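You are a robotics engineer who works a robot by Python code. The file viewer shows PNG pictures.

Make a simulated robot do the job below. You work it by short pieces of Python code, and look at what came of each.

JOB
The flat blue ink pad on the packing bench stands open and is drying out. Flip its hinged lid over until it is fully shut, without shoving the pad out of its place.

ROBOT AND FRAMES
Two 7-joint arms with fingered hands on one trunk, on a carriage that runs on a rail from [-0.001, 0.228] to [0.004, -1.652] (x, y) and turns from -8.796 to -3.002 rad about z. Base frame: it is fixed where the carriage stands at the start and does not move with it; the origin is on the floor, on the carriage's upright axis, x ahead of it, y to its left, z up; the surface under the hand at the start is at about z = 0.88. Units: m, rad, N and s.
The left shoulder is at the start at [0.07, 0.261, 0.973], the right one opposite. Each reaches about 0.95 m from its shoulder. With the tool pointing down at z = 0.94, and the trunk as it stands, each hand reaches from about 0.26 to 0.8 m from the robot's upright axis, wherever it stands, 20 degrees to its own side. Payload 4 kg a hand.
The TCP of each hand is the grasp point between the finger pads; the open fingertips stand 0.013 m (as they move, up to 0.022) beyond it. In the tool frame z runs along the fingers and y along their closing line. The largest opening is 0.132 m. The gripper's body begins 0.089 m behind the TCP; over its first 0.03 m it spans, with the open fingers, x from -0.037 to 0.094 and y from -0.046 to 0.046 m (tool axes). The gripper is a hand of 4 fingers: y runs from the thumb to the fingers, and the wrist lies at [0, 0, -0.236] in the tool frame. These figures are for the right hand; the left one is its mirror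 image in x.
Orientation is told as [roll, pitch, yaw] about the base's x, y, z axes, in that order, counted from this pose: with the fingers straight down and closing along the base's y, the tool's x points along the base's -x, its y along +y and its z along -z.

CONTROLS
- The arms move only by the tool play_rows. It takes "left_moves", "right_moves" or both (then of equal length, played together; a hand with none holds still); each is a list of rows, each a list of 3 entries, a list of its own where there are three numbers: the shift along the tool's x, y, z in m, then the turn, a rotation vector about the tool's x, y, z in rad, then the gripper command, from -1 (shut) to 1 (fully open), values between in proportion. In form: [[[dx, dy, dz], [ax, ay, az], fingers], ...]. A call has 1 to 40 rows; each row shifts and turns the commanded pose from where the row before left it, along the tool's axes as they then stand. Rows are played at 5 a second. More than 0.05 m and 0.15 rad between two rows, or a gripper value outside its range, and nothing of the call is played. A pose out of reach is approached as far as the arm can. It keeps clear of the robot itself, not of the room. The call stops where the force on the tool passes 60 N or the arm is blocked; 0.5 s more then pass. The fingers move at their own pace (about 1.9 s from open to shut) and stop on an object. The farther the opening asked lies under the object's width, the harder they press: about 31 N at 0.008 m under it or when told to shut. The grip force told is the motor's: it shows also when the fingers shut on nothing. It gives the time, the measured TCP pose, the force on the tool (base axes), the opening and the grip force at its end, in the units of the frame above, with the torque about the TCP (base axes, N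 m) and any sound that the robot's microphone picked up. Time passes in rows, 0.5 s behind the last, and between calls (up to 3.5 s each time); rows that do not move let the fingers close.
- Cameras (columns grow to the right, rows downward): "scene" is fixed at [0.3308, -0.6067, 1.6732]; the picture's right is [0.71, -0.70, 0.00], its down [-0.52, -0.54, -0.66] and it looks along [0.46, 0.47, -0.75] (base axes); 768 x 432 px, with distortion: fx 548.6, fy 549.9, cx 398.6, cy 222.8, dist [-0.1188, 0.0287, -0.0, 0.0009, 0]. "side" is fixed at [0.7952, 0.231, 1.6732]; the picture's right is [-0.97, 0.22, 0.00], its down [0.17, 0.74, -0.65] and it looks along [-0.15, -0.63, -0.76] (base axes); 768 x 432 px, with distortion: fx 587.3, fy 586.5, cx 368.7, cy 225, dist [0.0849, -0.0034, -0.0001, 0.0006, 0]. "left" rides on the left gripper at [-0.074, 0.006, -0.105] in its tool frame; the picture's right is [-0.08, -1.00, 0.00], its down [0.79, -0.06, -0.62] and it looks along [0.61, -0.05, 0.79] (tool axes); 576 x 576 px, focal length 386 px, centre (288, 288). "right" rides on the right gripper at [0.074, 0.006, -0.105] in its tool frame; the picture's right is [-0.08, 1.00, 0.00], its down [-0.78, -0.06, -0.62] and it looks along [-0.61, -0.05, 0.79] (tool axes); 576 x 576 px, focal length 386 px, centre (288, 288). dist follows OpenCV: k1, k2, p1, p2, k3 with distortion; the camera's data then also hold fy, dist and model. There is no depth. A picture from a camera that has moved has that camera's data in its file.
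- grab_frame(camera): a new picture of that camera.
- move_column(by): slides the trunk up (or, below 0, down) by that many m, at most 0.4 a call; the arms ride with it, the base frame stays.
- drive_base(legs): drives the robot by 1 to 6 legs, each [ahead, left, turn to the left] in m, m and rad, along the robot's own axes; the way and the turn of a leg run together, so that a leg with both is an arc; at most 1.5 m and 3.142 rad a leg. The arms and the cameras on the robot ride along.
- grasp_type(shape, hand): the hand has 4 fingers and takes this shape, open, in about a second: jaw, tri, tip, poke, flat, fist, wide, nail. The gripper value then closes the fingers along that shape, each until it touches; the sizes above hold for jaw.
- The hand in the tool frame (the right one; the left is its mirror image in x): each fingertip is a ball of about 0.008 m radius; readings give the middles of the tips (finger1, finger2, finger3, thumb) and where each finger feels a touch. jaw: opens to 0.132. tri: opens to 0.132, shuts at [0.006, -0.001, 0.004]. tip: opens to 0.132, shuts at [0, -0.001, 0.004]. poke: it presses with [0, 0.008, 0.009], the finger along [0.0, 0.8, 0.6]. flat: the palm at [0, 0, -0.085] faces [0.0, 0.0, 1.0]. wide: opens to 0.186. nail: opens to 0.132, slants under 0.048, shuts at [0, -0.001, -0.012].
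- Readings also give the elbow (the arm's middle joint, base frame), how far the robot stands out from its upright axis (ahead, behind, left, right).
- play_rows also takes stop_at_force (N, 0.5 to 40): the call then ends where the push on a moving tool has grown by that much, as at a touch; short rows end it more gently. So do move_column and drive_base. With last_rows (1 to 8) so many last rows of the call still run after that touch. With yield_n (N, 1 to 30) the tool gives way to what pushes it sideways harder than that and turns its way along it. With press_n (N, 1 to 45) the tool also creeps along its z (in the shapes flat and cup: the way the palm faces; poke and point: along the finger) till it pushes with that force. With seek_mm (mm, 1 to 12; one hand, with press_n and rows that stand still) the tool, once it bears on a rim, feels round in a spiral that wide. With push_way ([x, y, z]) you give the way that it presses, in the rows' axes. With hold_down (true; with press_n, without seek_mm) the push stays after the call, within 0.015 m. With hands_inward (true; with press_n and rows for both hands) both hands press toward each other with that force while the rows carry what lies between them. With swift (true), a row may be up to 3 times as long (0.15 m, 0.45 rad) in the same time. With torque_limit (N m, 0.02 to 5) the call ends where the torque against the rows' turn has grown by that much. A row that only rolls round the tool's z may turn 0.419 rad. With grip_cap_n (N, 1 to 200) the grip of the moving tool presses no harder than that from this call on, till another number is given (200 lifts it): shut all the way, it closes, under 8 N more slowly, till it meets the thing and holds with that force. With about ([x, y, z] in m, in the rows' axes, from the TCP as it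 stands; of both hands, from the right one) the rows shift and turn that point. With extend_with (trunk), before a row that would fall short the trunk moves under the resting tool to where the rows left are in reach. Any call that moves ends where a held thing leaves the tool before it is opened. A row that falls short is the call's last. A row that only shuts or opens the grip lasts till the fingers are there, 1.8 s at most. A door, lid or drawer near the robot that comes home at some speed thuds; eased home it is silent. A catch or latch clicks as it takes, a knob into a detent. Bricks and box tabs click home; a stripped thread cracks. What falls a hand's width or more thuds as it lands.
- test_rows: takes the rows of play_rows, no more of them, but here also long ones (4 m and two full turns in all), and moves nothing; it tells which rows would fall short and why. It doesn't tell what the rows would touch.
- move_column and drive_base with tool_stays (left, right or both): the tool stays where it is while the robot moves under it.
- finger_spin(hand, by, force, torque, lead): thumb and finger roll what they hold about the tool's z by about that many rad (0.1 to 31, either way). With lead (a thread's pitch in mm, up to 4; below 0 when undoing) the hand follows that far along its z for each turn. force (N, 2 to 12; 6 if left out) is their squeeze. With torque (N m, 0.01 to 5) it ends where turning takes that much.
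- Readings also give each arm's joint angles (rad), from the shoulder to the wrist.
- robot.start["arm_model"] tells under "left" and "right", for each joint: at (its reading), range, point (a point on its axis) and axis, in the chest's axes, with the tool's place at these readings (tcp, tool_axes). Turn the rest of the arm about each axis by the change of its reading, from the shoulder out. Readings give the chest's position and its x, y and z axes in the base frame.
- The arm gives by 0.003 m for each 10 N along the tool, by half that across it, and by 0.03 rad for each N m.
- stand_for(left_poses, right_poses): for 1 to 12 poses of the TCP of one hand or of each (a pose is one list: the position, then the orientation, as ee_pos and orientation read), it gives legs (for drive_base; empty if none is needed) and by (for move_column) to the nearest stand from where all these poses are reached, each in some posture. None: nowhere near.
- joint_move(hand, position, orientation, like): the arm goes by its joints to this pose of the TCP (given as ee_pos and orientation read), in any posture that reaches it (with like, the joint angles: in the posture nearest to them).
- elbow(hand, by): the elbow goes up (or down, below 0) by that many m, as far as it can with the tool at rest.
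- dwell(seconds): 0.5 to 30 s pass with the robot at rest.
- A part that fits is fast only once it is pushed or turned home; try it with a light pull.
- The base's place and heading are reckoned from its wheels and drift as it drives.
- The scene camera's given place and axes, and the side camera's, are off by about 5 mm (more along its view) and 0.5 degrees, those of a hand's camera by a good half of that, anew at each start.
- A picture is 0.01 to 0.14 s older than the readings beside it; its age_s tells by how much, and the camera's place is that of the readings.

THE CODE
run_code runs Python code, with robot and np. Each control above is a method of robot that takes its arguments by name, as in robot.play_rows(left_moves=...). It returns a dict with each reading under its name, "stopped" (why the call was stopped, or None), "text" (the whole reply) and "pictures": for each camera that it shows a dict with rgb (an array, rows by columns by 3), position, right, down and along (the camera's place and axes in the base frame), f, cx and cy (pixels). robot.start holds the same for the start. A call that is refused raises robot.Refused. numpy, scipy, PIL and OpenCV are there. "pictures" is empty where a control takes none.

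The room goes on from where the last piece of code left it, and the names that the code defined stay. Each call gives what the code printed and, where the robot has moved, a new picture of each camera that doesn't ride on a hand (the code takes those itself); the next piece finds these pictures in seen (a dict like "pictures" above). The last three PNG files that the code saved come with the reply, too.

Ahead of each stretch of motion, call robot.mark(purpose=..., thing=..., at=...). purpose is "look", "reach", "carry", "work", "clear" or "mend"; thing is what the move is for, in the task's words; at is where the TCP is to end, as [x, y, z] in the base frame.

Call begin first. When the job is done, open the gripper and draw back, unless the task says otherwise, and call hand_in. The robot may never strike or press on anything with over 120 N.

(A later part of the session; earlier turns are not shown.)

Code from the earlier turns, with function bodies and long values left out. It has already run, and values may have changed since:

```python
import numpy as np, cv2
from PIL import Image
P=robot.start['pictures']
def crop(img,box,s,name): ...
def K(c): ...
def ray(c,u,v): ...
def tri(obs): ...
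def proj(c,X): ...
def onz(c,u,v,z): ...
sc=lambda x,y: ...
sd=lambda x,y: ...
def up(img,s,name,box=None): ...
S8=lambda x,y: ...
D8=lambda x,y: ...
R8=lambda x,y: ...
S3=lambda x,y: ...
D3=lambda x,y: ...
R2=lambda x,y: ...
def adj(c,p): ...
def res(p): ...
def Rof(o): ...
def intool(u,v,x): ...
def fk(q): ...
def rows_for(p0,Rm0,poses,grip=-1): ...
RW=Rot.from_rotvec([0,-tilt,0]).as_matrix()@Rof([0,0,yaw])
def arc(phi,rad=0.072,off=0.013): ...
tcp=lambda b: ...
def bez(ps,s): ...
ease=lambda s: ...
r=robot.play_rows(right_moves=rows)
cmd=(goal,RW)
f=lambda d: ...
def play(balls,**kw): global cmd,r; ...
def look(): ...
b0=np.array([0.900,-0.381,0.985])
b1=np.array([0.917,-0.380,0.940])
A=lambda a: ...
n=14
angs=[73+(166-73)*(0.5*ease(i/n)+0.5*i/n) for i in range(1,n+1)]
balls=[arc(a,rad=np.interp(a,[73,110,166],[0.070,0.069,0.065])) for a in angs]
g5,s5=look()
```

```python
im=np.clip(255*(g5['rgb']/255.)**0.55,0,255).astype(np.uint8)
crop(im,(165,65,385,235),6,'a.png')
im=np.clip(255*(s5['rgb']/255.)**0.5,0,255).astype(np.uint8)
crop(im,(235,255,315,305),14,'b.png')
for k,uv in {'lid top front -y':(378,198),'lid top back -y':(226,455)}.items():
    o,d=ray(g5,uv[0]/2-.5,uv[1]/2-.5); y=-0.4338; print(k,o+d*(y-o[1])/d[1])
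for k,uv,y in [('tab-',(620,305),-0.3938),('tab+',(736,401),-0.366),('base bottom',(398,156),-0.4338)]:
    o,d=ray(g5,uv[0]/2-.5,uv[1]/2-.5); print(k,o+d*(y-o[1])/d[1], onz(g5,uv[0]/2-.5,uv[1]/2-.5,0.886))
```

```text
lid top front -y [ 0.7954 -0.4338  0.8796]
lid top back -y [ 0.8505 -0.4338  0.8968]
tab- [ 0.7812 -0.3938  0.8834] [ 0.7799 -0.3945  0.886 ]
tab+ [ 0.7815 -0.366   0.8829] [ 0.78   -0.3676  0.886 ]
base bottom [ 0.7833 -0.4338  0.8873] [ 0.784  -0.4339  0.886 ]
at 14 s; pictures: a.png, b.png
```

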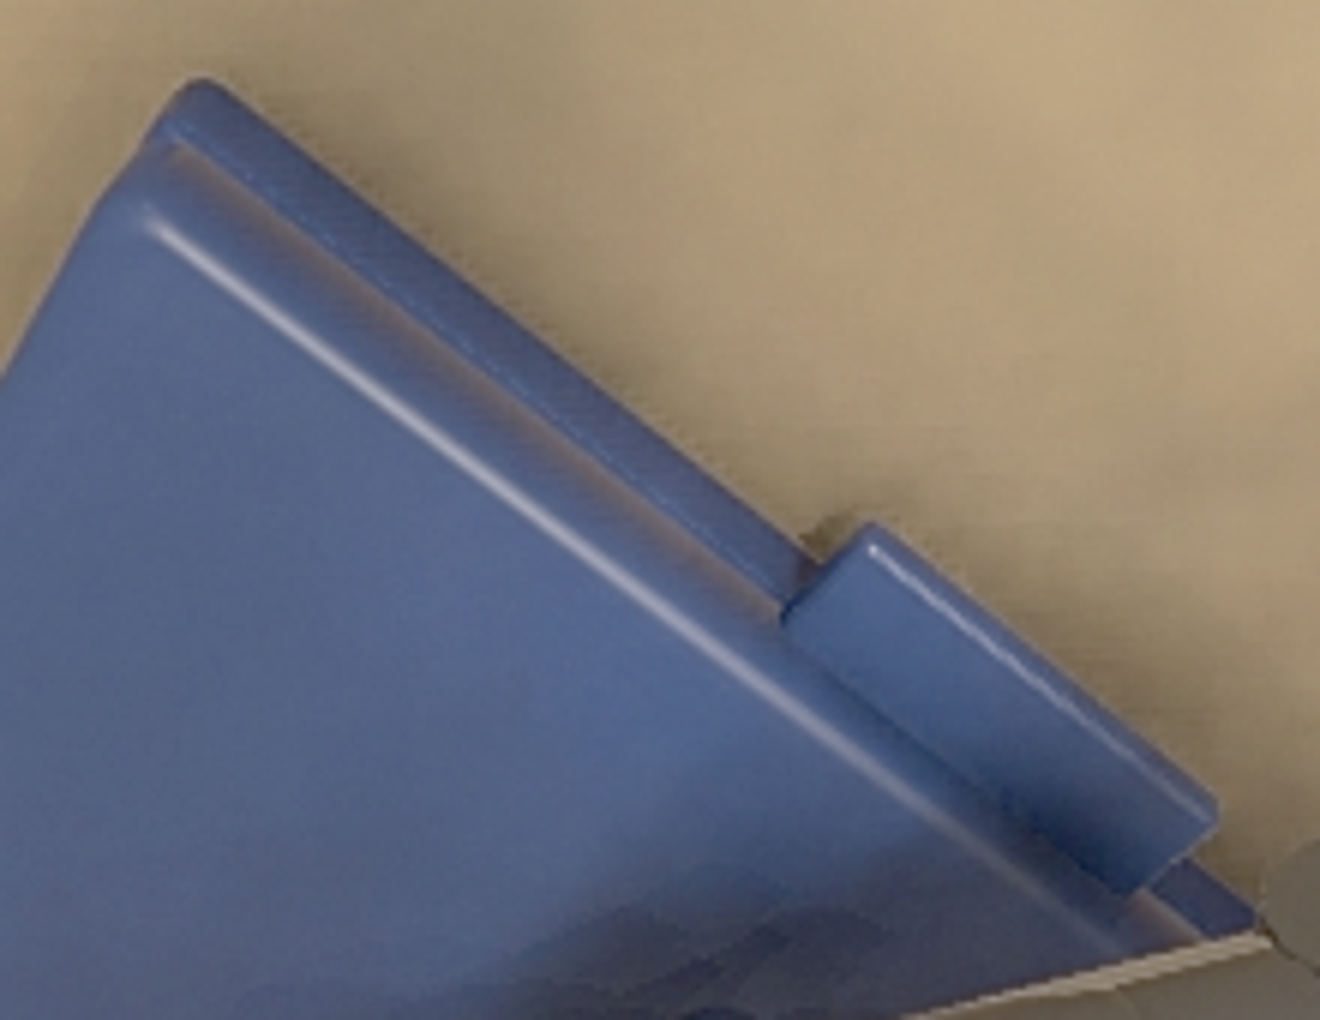

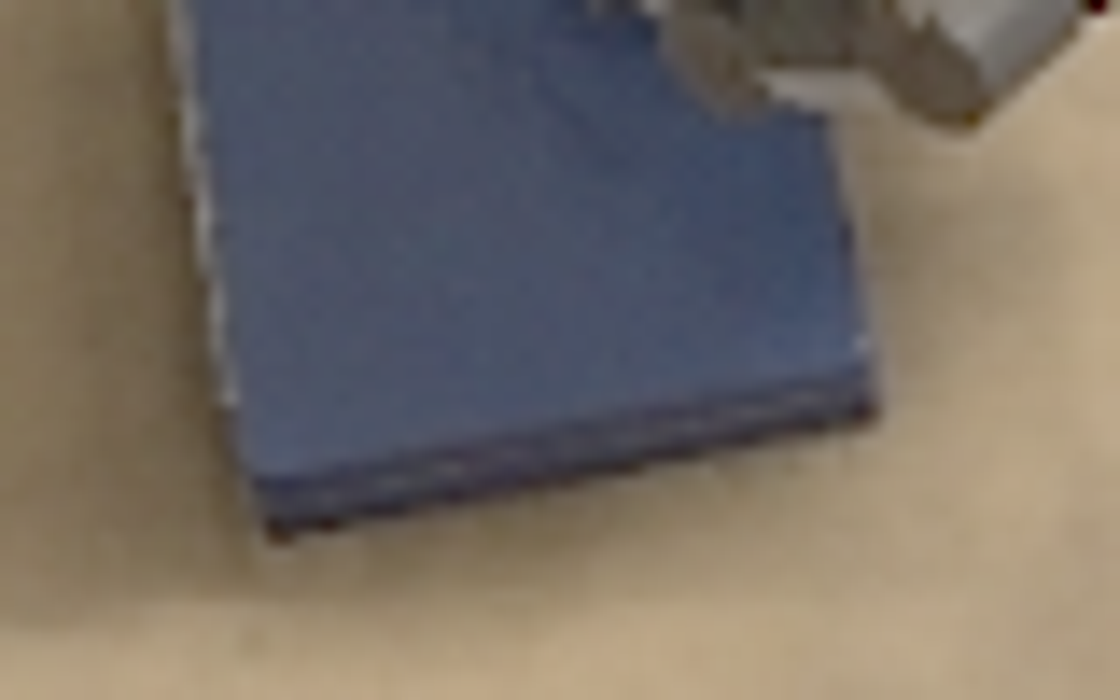

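```python
b0=balls[-1];b1=np.array([0.799,-0.380,0.894])
robot.mark(purpose='work',thing='lid of the blue ink pad',at=tcp([0.799,-0.380,0.899]).tolist())
zs=[0.909,0.905,0.9025,0.9005,0.899,0.8975,0.896,0.8945,0.893]
play([np.array([0.7995,-0.380,z]) for z in zs],stop_at_force=4)
g6,s6=look()
```

```text
{'stopped': "stopped in row 3 (right hand): the force on the tool changed by as much as was asked; the commanded pose now lies on the row's line, as far along as the tool got", 'time_s': 14.8, 'right_ee_pos': [0.8015, -0.3801, 0.9113], 'right_orientation': [-0.165, -0.178, 0.765], 'right_ft_force': [0.9, -0.4, 1.8], 'right_ft_torque': [-0.03, 0.01, -0.04], 'right_opening': 0.0, 'right_gripper_force': 0.0, 'right_shape': 'poke', 'right_fingertips': [[0.0229, 0.0106, -0.0331], [-0.0003, 0.0112, -0.0324], [-0.0232, 0.0115, -0.0331], [0.0002, 0.0002, 0.0038]], 'right_touch': [None, None, None, [0.0066, 0.0024, 0.015]], 'right_elbow': [0.4945, -0.5969, 1.1555]}
['time_s: 14.8', "right joints allow a turn about the tool's z of: [1.92, -4.363]", 'robot x, y, heading: [-0.0012, -0.2631, 0.822]', "stopped in row 3 (right hand): the force on the tool changed by as much as was asked; the commanded pose now lies on the row's line, as far along as the tool got"]
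ball [ 0.8021 -0.3801  0.9075] aim [ 0.7995 -0.38    0.893 ]
at 15 s; pictures: scene, side, a.png, b.png
```

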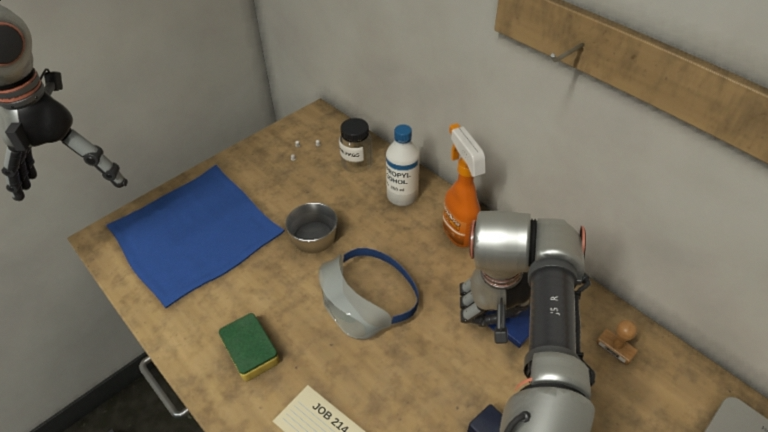

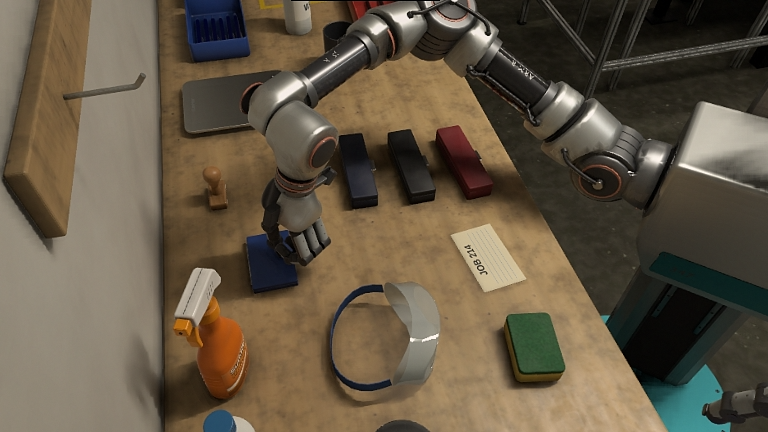

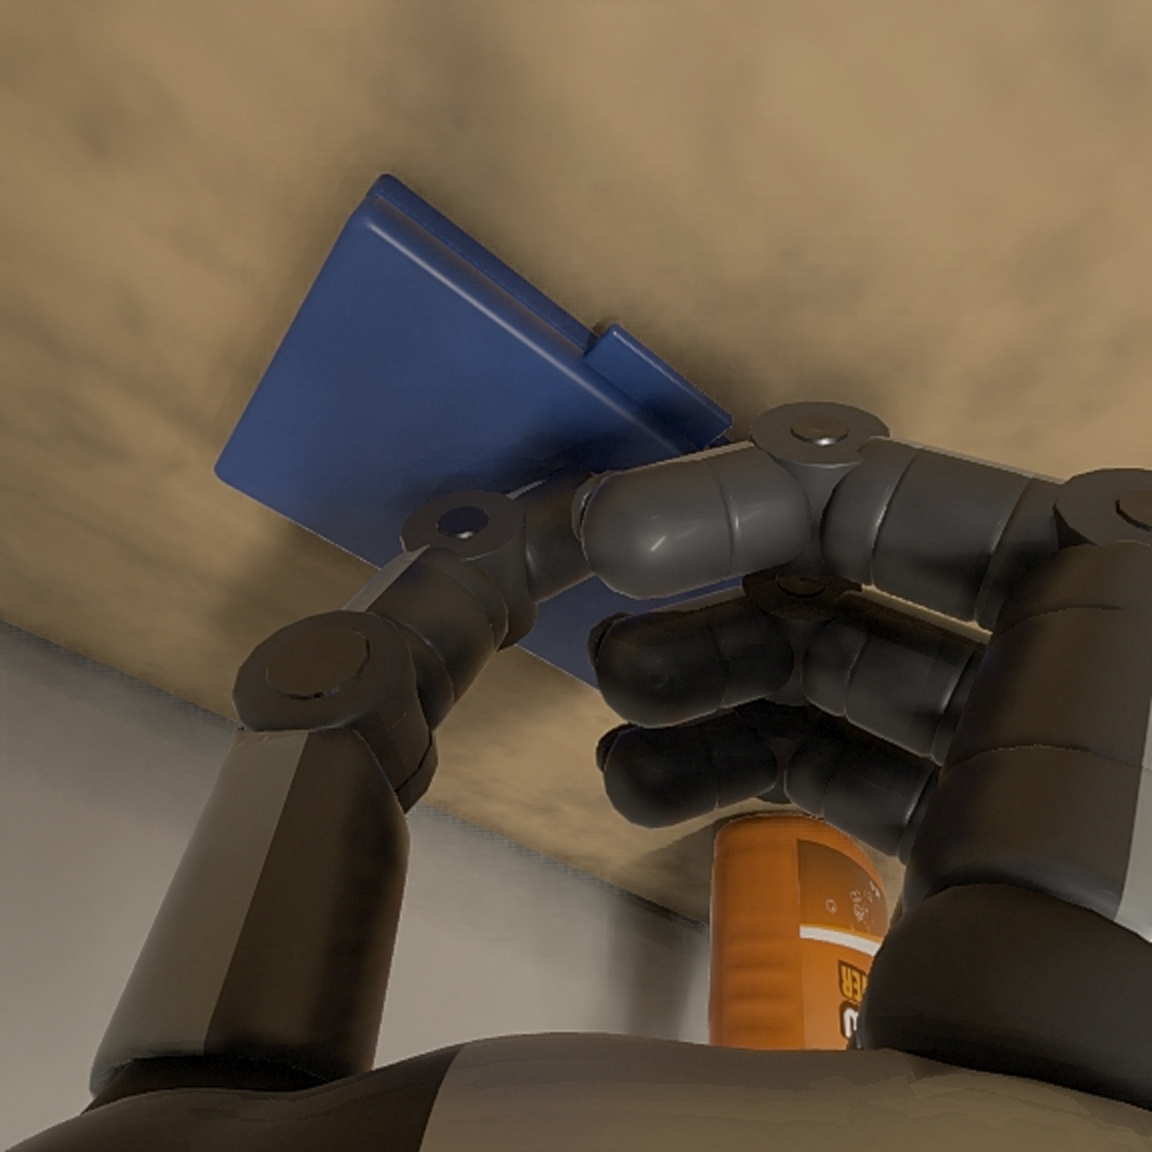

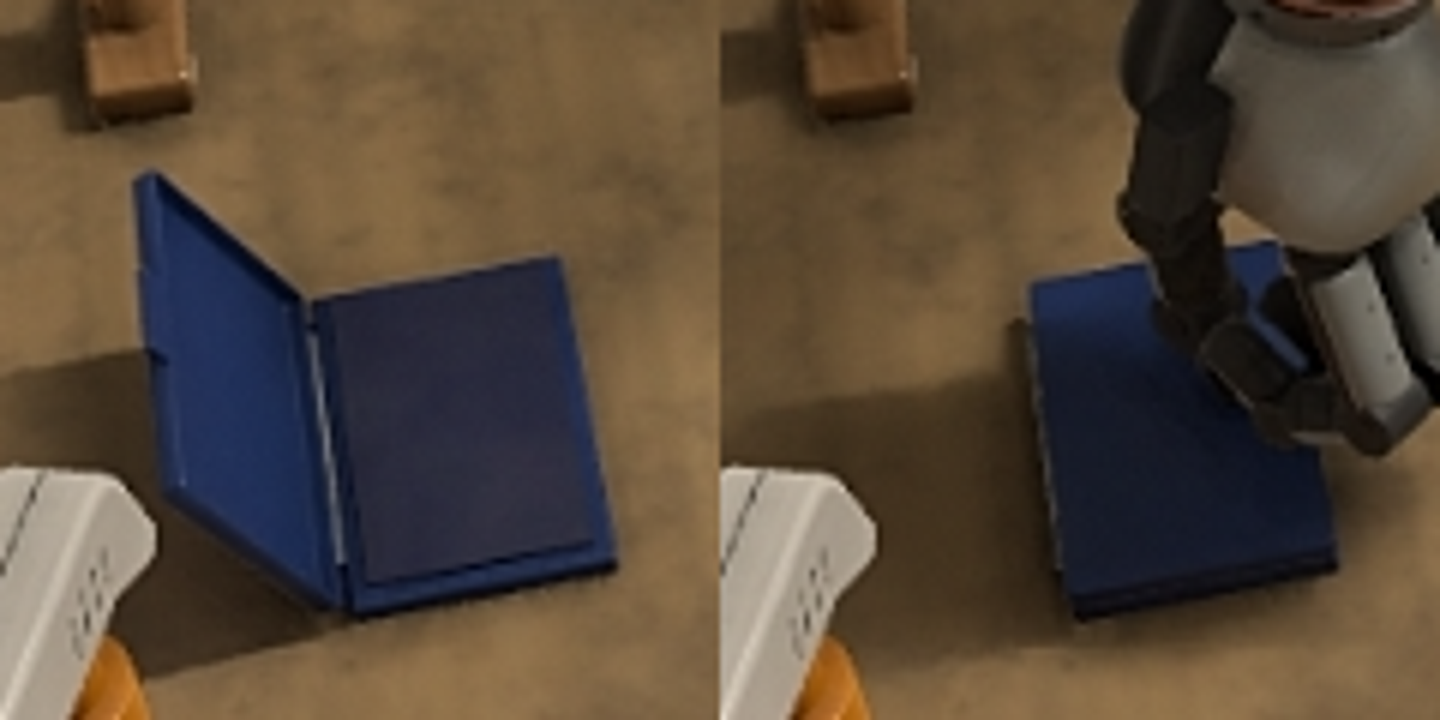

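```python
p0=np.array(r['right_ee_pos']);Rm0=Rof(r['right_orientation'])
goal=np.array([0.68,-0.36,1.04]);n=9
poses=[(bez([p0,p0+[0,0,0.08],goal],ease(i/n)),Rm0) for i in range(1,n+1)]
rows=rows_for(p0,Rm0,poses)
for x in rows[3:]:x[2]=1
print(max(np.linalg.norm(x[0]) for x in rows))
robot.mark(purpose='clear',thing='blue ink pad',at=goal.tolist())
r=robot.play_rows(right_moves=rows)
print(r['text'])
g7,s7=look()
```

```text
0.03306669364501526
time_s: 17.1
left_ee_pos: [0.3835, 0.131, 1.1434]
left_orientation: [0.0, -0.001, 0.823]
left_ft_force: [0.9, 0.0, 1.0]
left_ft_torque: [0.04, 0.01, -0.01]
left_opening: 0.1319
left_gripper_force: 0.1
left_shape: jaw
left_fingertips: [[-0.0227, 0.0736, 0.0055], [-0.0004, 0.0747, 0.0047], [0.0236, 0.0747, 0.0047], [-0.0008, -0.0754, 0.0042]]
left_joint angles: [2.337, -0.089, -1.96, 0.539, -0.791, 2.007, -0.918]
left_elbow: [0.0885, 0.123, 1.22]
right_ee_pos: [0.6794, -0.3591, 1.0385]
right_orientation: [-0.166, -0.178, 0.765]
right_ft_force: [0.2, -0.3, 0.2]
right_ft_torque: [-0.01, 0.0, 0.01]
right_opening: 0.0
right_gripper_force: 0.1
right_shape: poke
right_fingertips: [[0.0229, 0.0106, -0.0331], [-0.0003, 0.0112, -0.0324], [-0.0232, 0.0115, -0.0331], [0.0002, 0.0002, 0.0038]]
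right_joint angles: [0.309, 2.306, -0.176, 1.648, -1.019, 1.52, 1.578]
right_elbow: [0.4139, -0.6139, 1.2169]
right joints allow a turn about the tool's z of: [1.571, -4.712]
trunk travel left (down, up): [-0.451, 0.489]
robot x, y, heading: [-0.0012, -0.2631, 0.822]
stands out: [0.649, 1.251, 0.568, 1.179]
chest position: [0.0007, -0.2654, 0.9739]
chest axes: [[0.6804, 0.7328, -0.0001], [-0.7328, 0.6804, 0.0], [0.0001, 0.0, 1.0]]
at 17 s; pictures: scene, side, a.png, b.png
```

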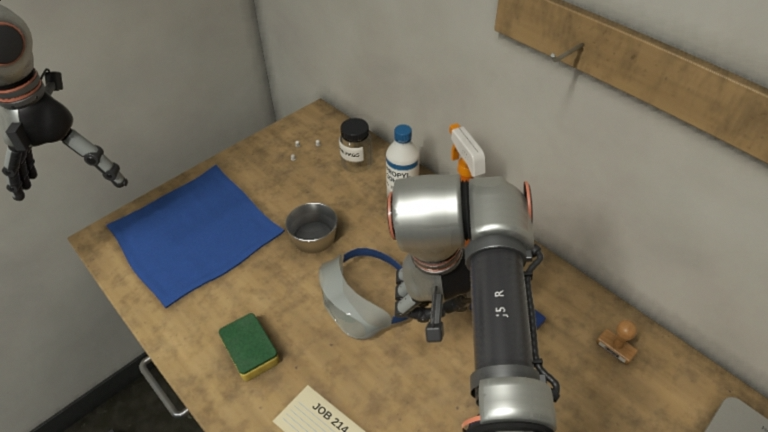

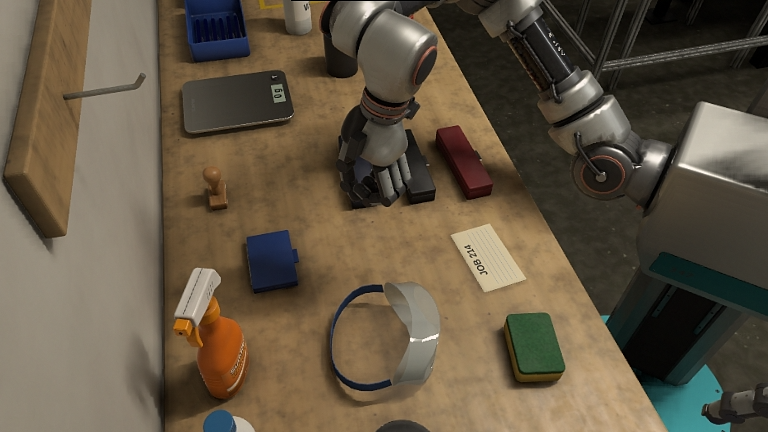

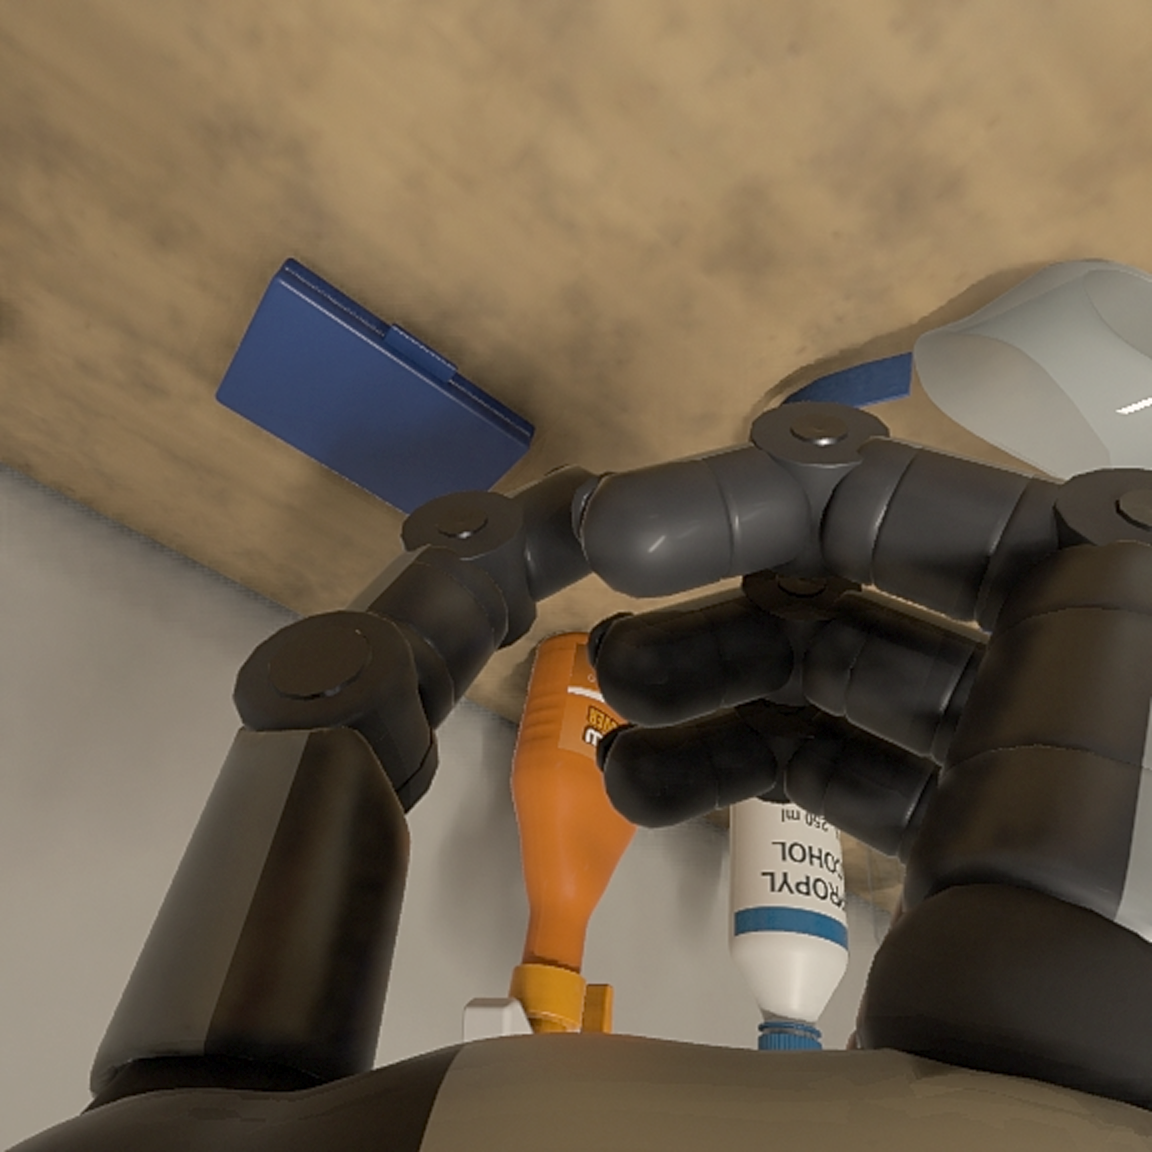

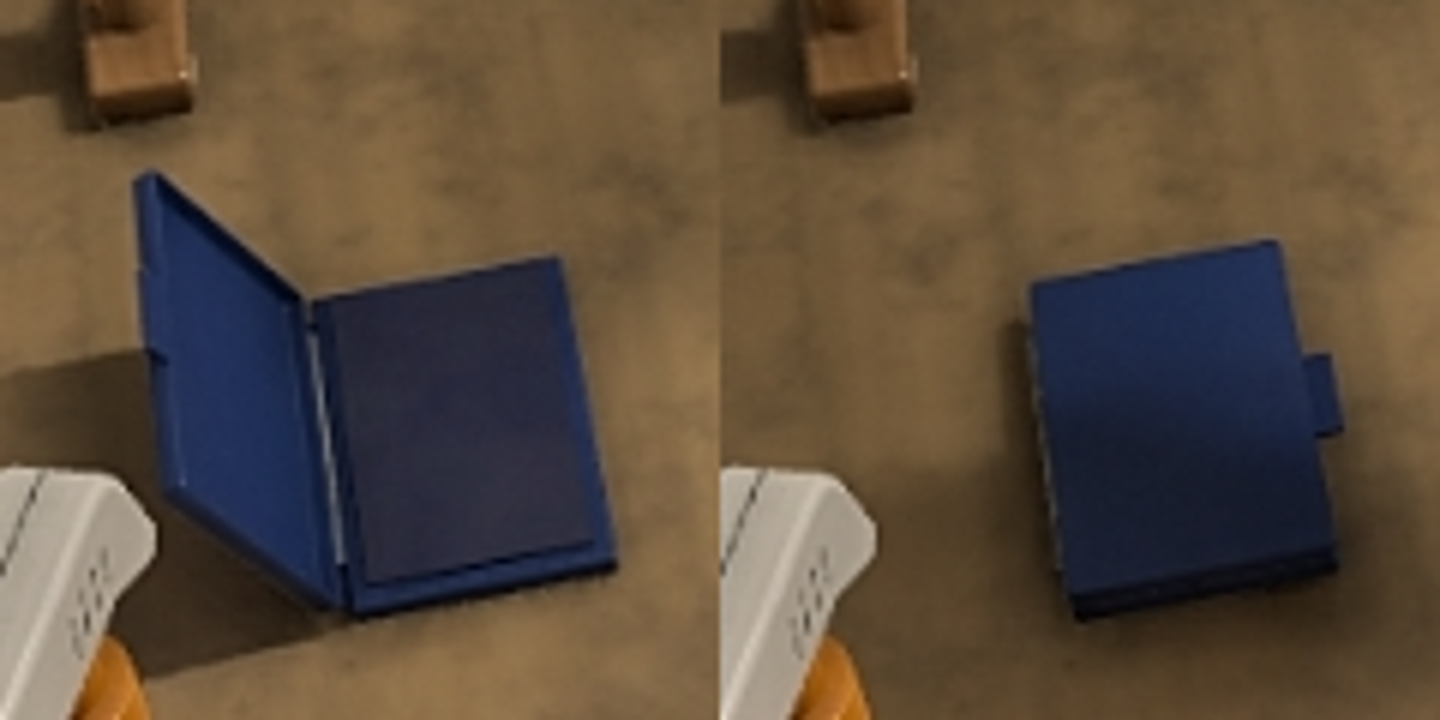

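```python
robot.mark(purpose='clear',thing='blue ink pad',at=r['right_ee_pos'])
r=robot.grasp_type(shape='jaw',hand='right')
print(r['right_opening'],r['right_ee_pos'],r['stopped'])
g8,s8=look()
crop(np.clip(255*(g8['rgb']/255.)**0.55,0,255).astype(np.uint8),(95,115,285,295),6,'a.png')
```

```text
0.1307 [0.6792, -0.3591, 1.0385] None
at 18 s; pictures: scene, side, b.png, a.png
```

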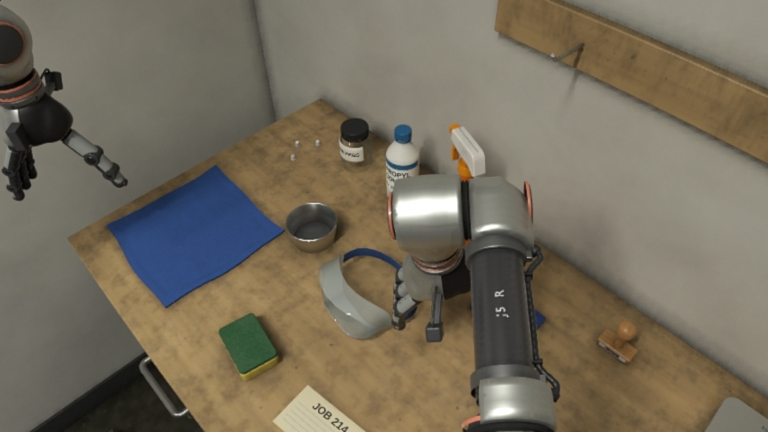

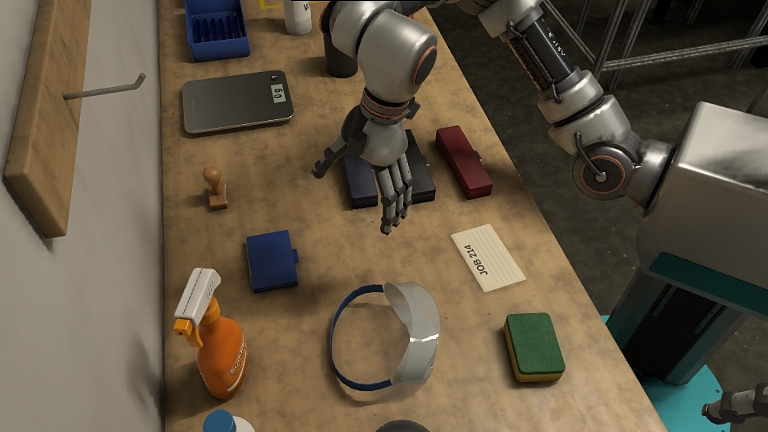

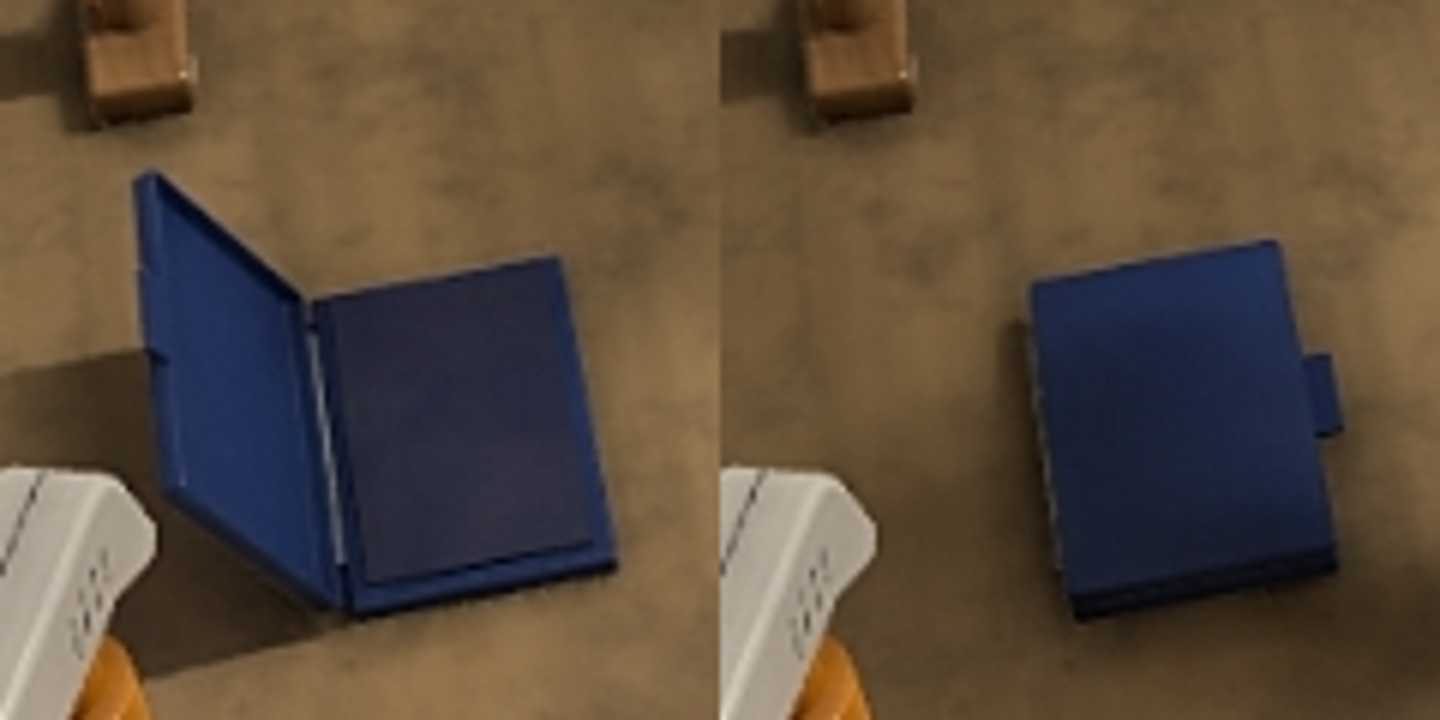

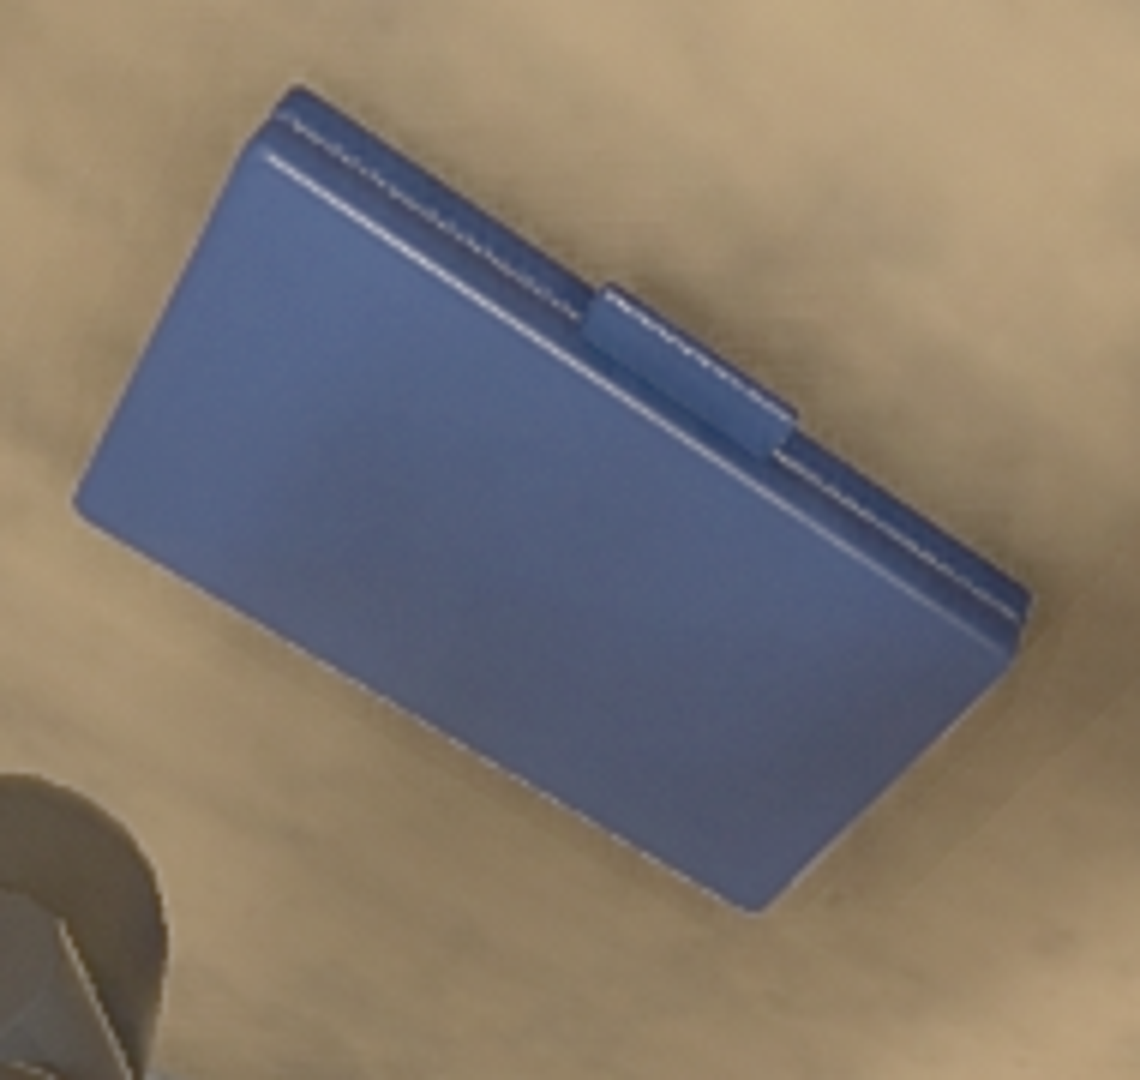

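Request:
hand_in()

```text
Handed in.
```

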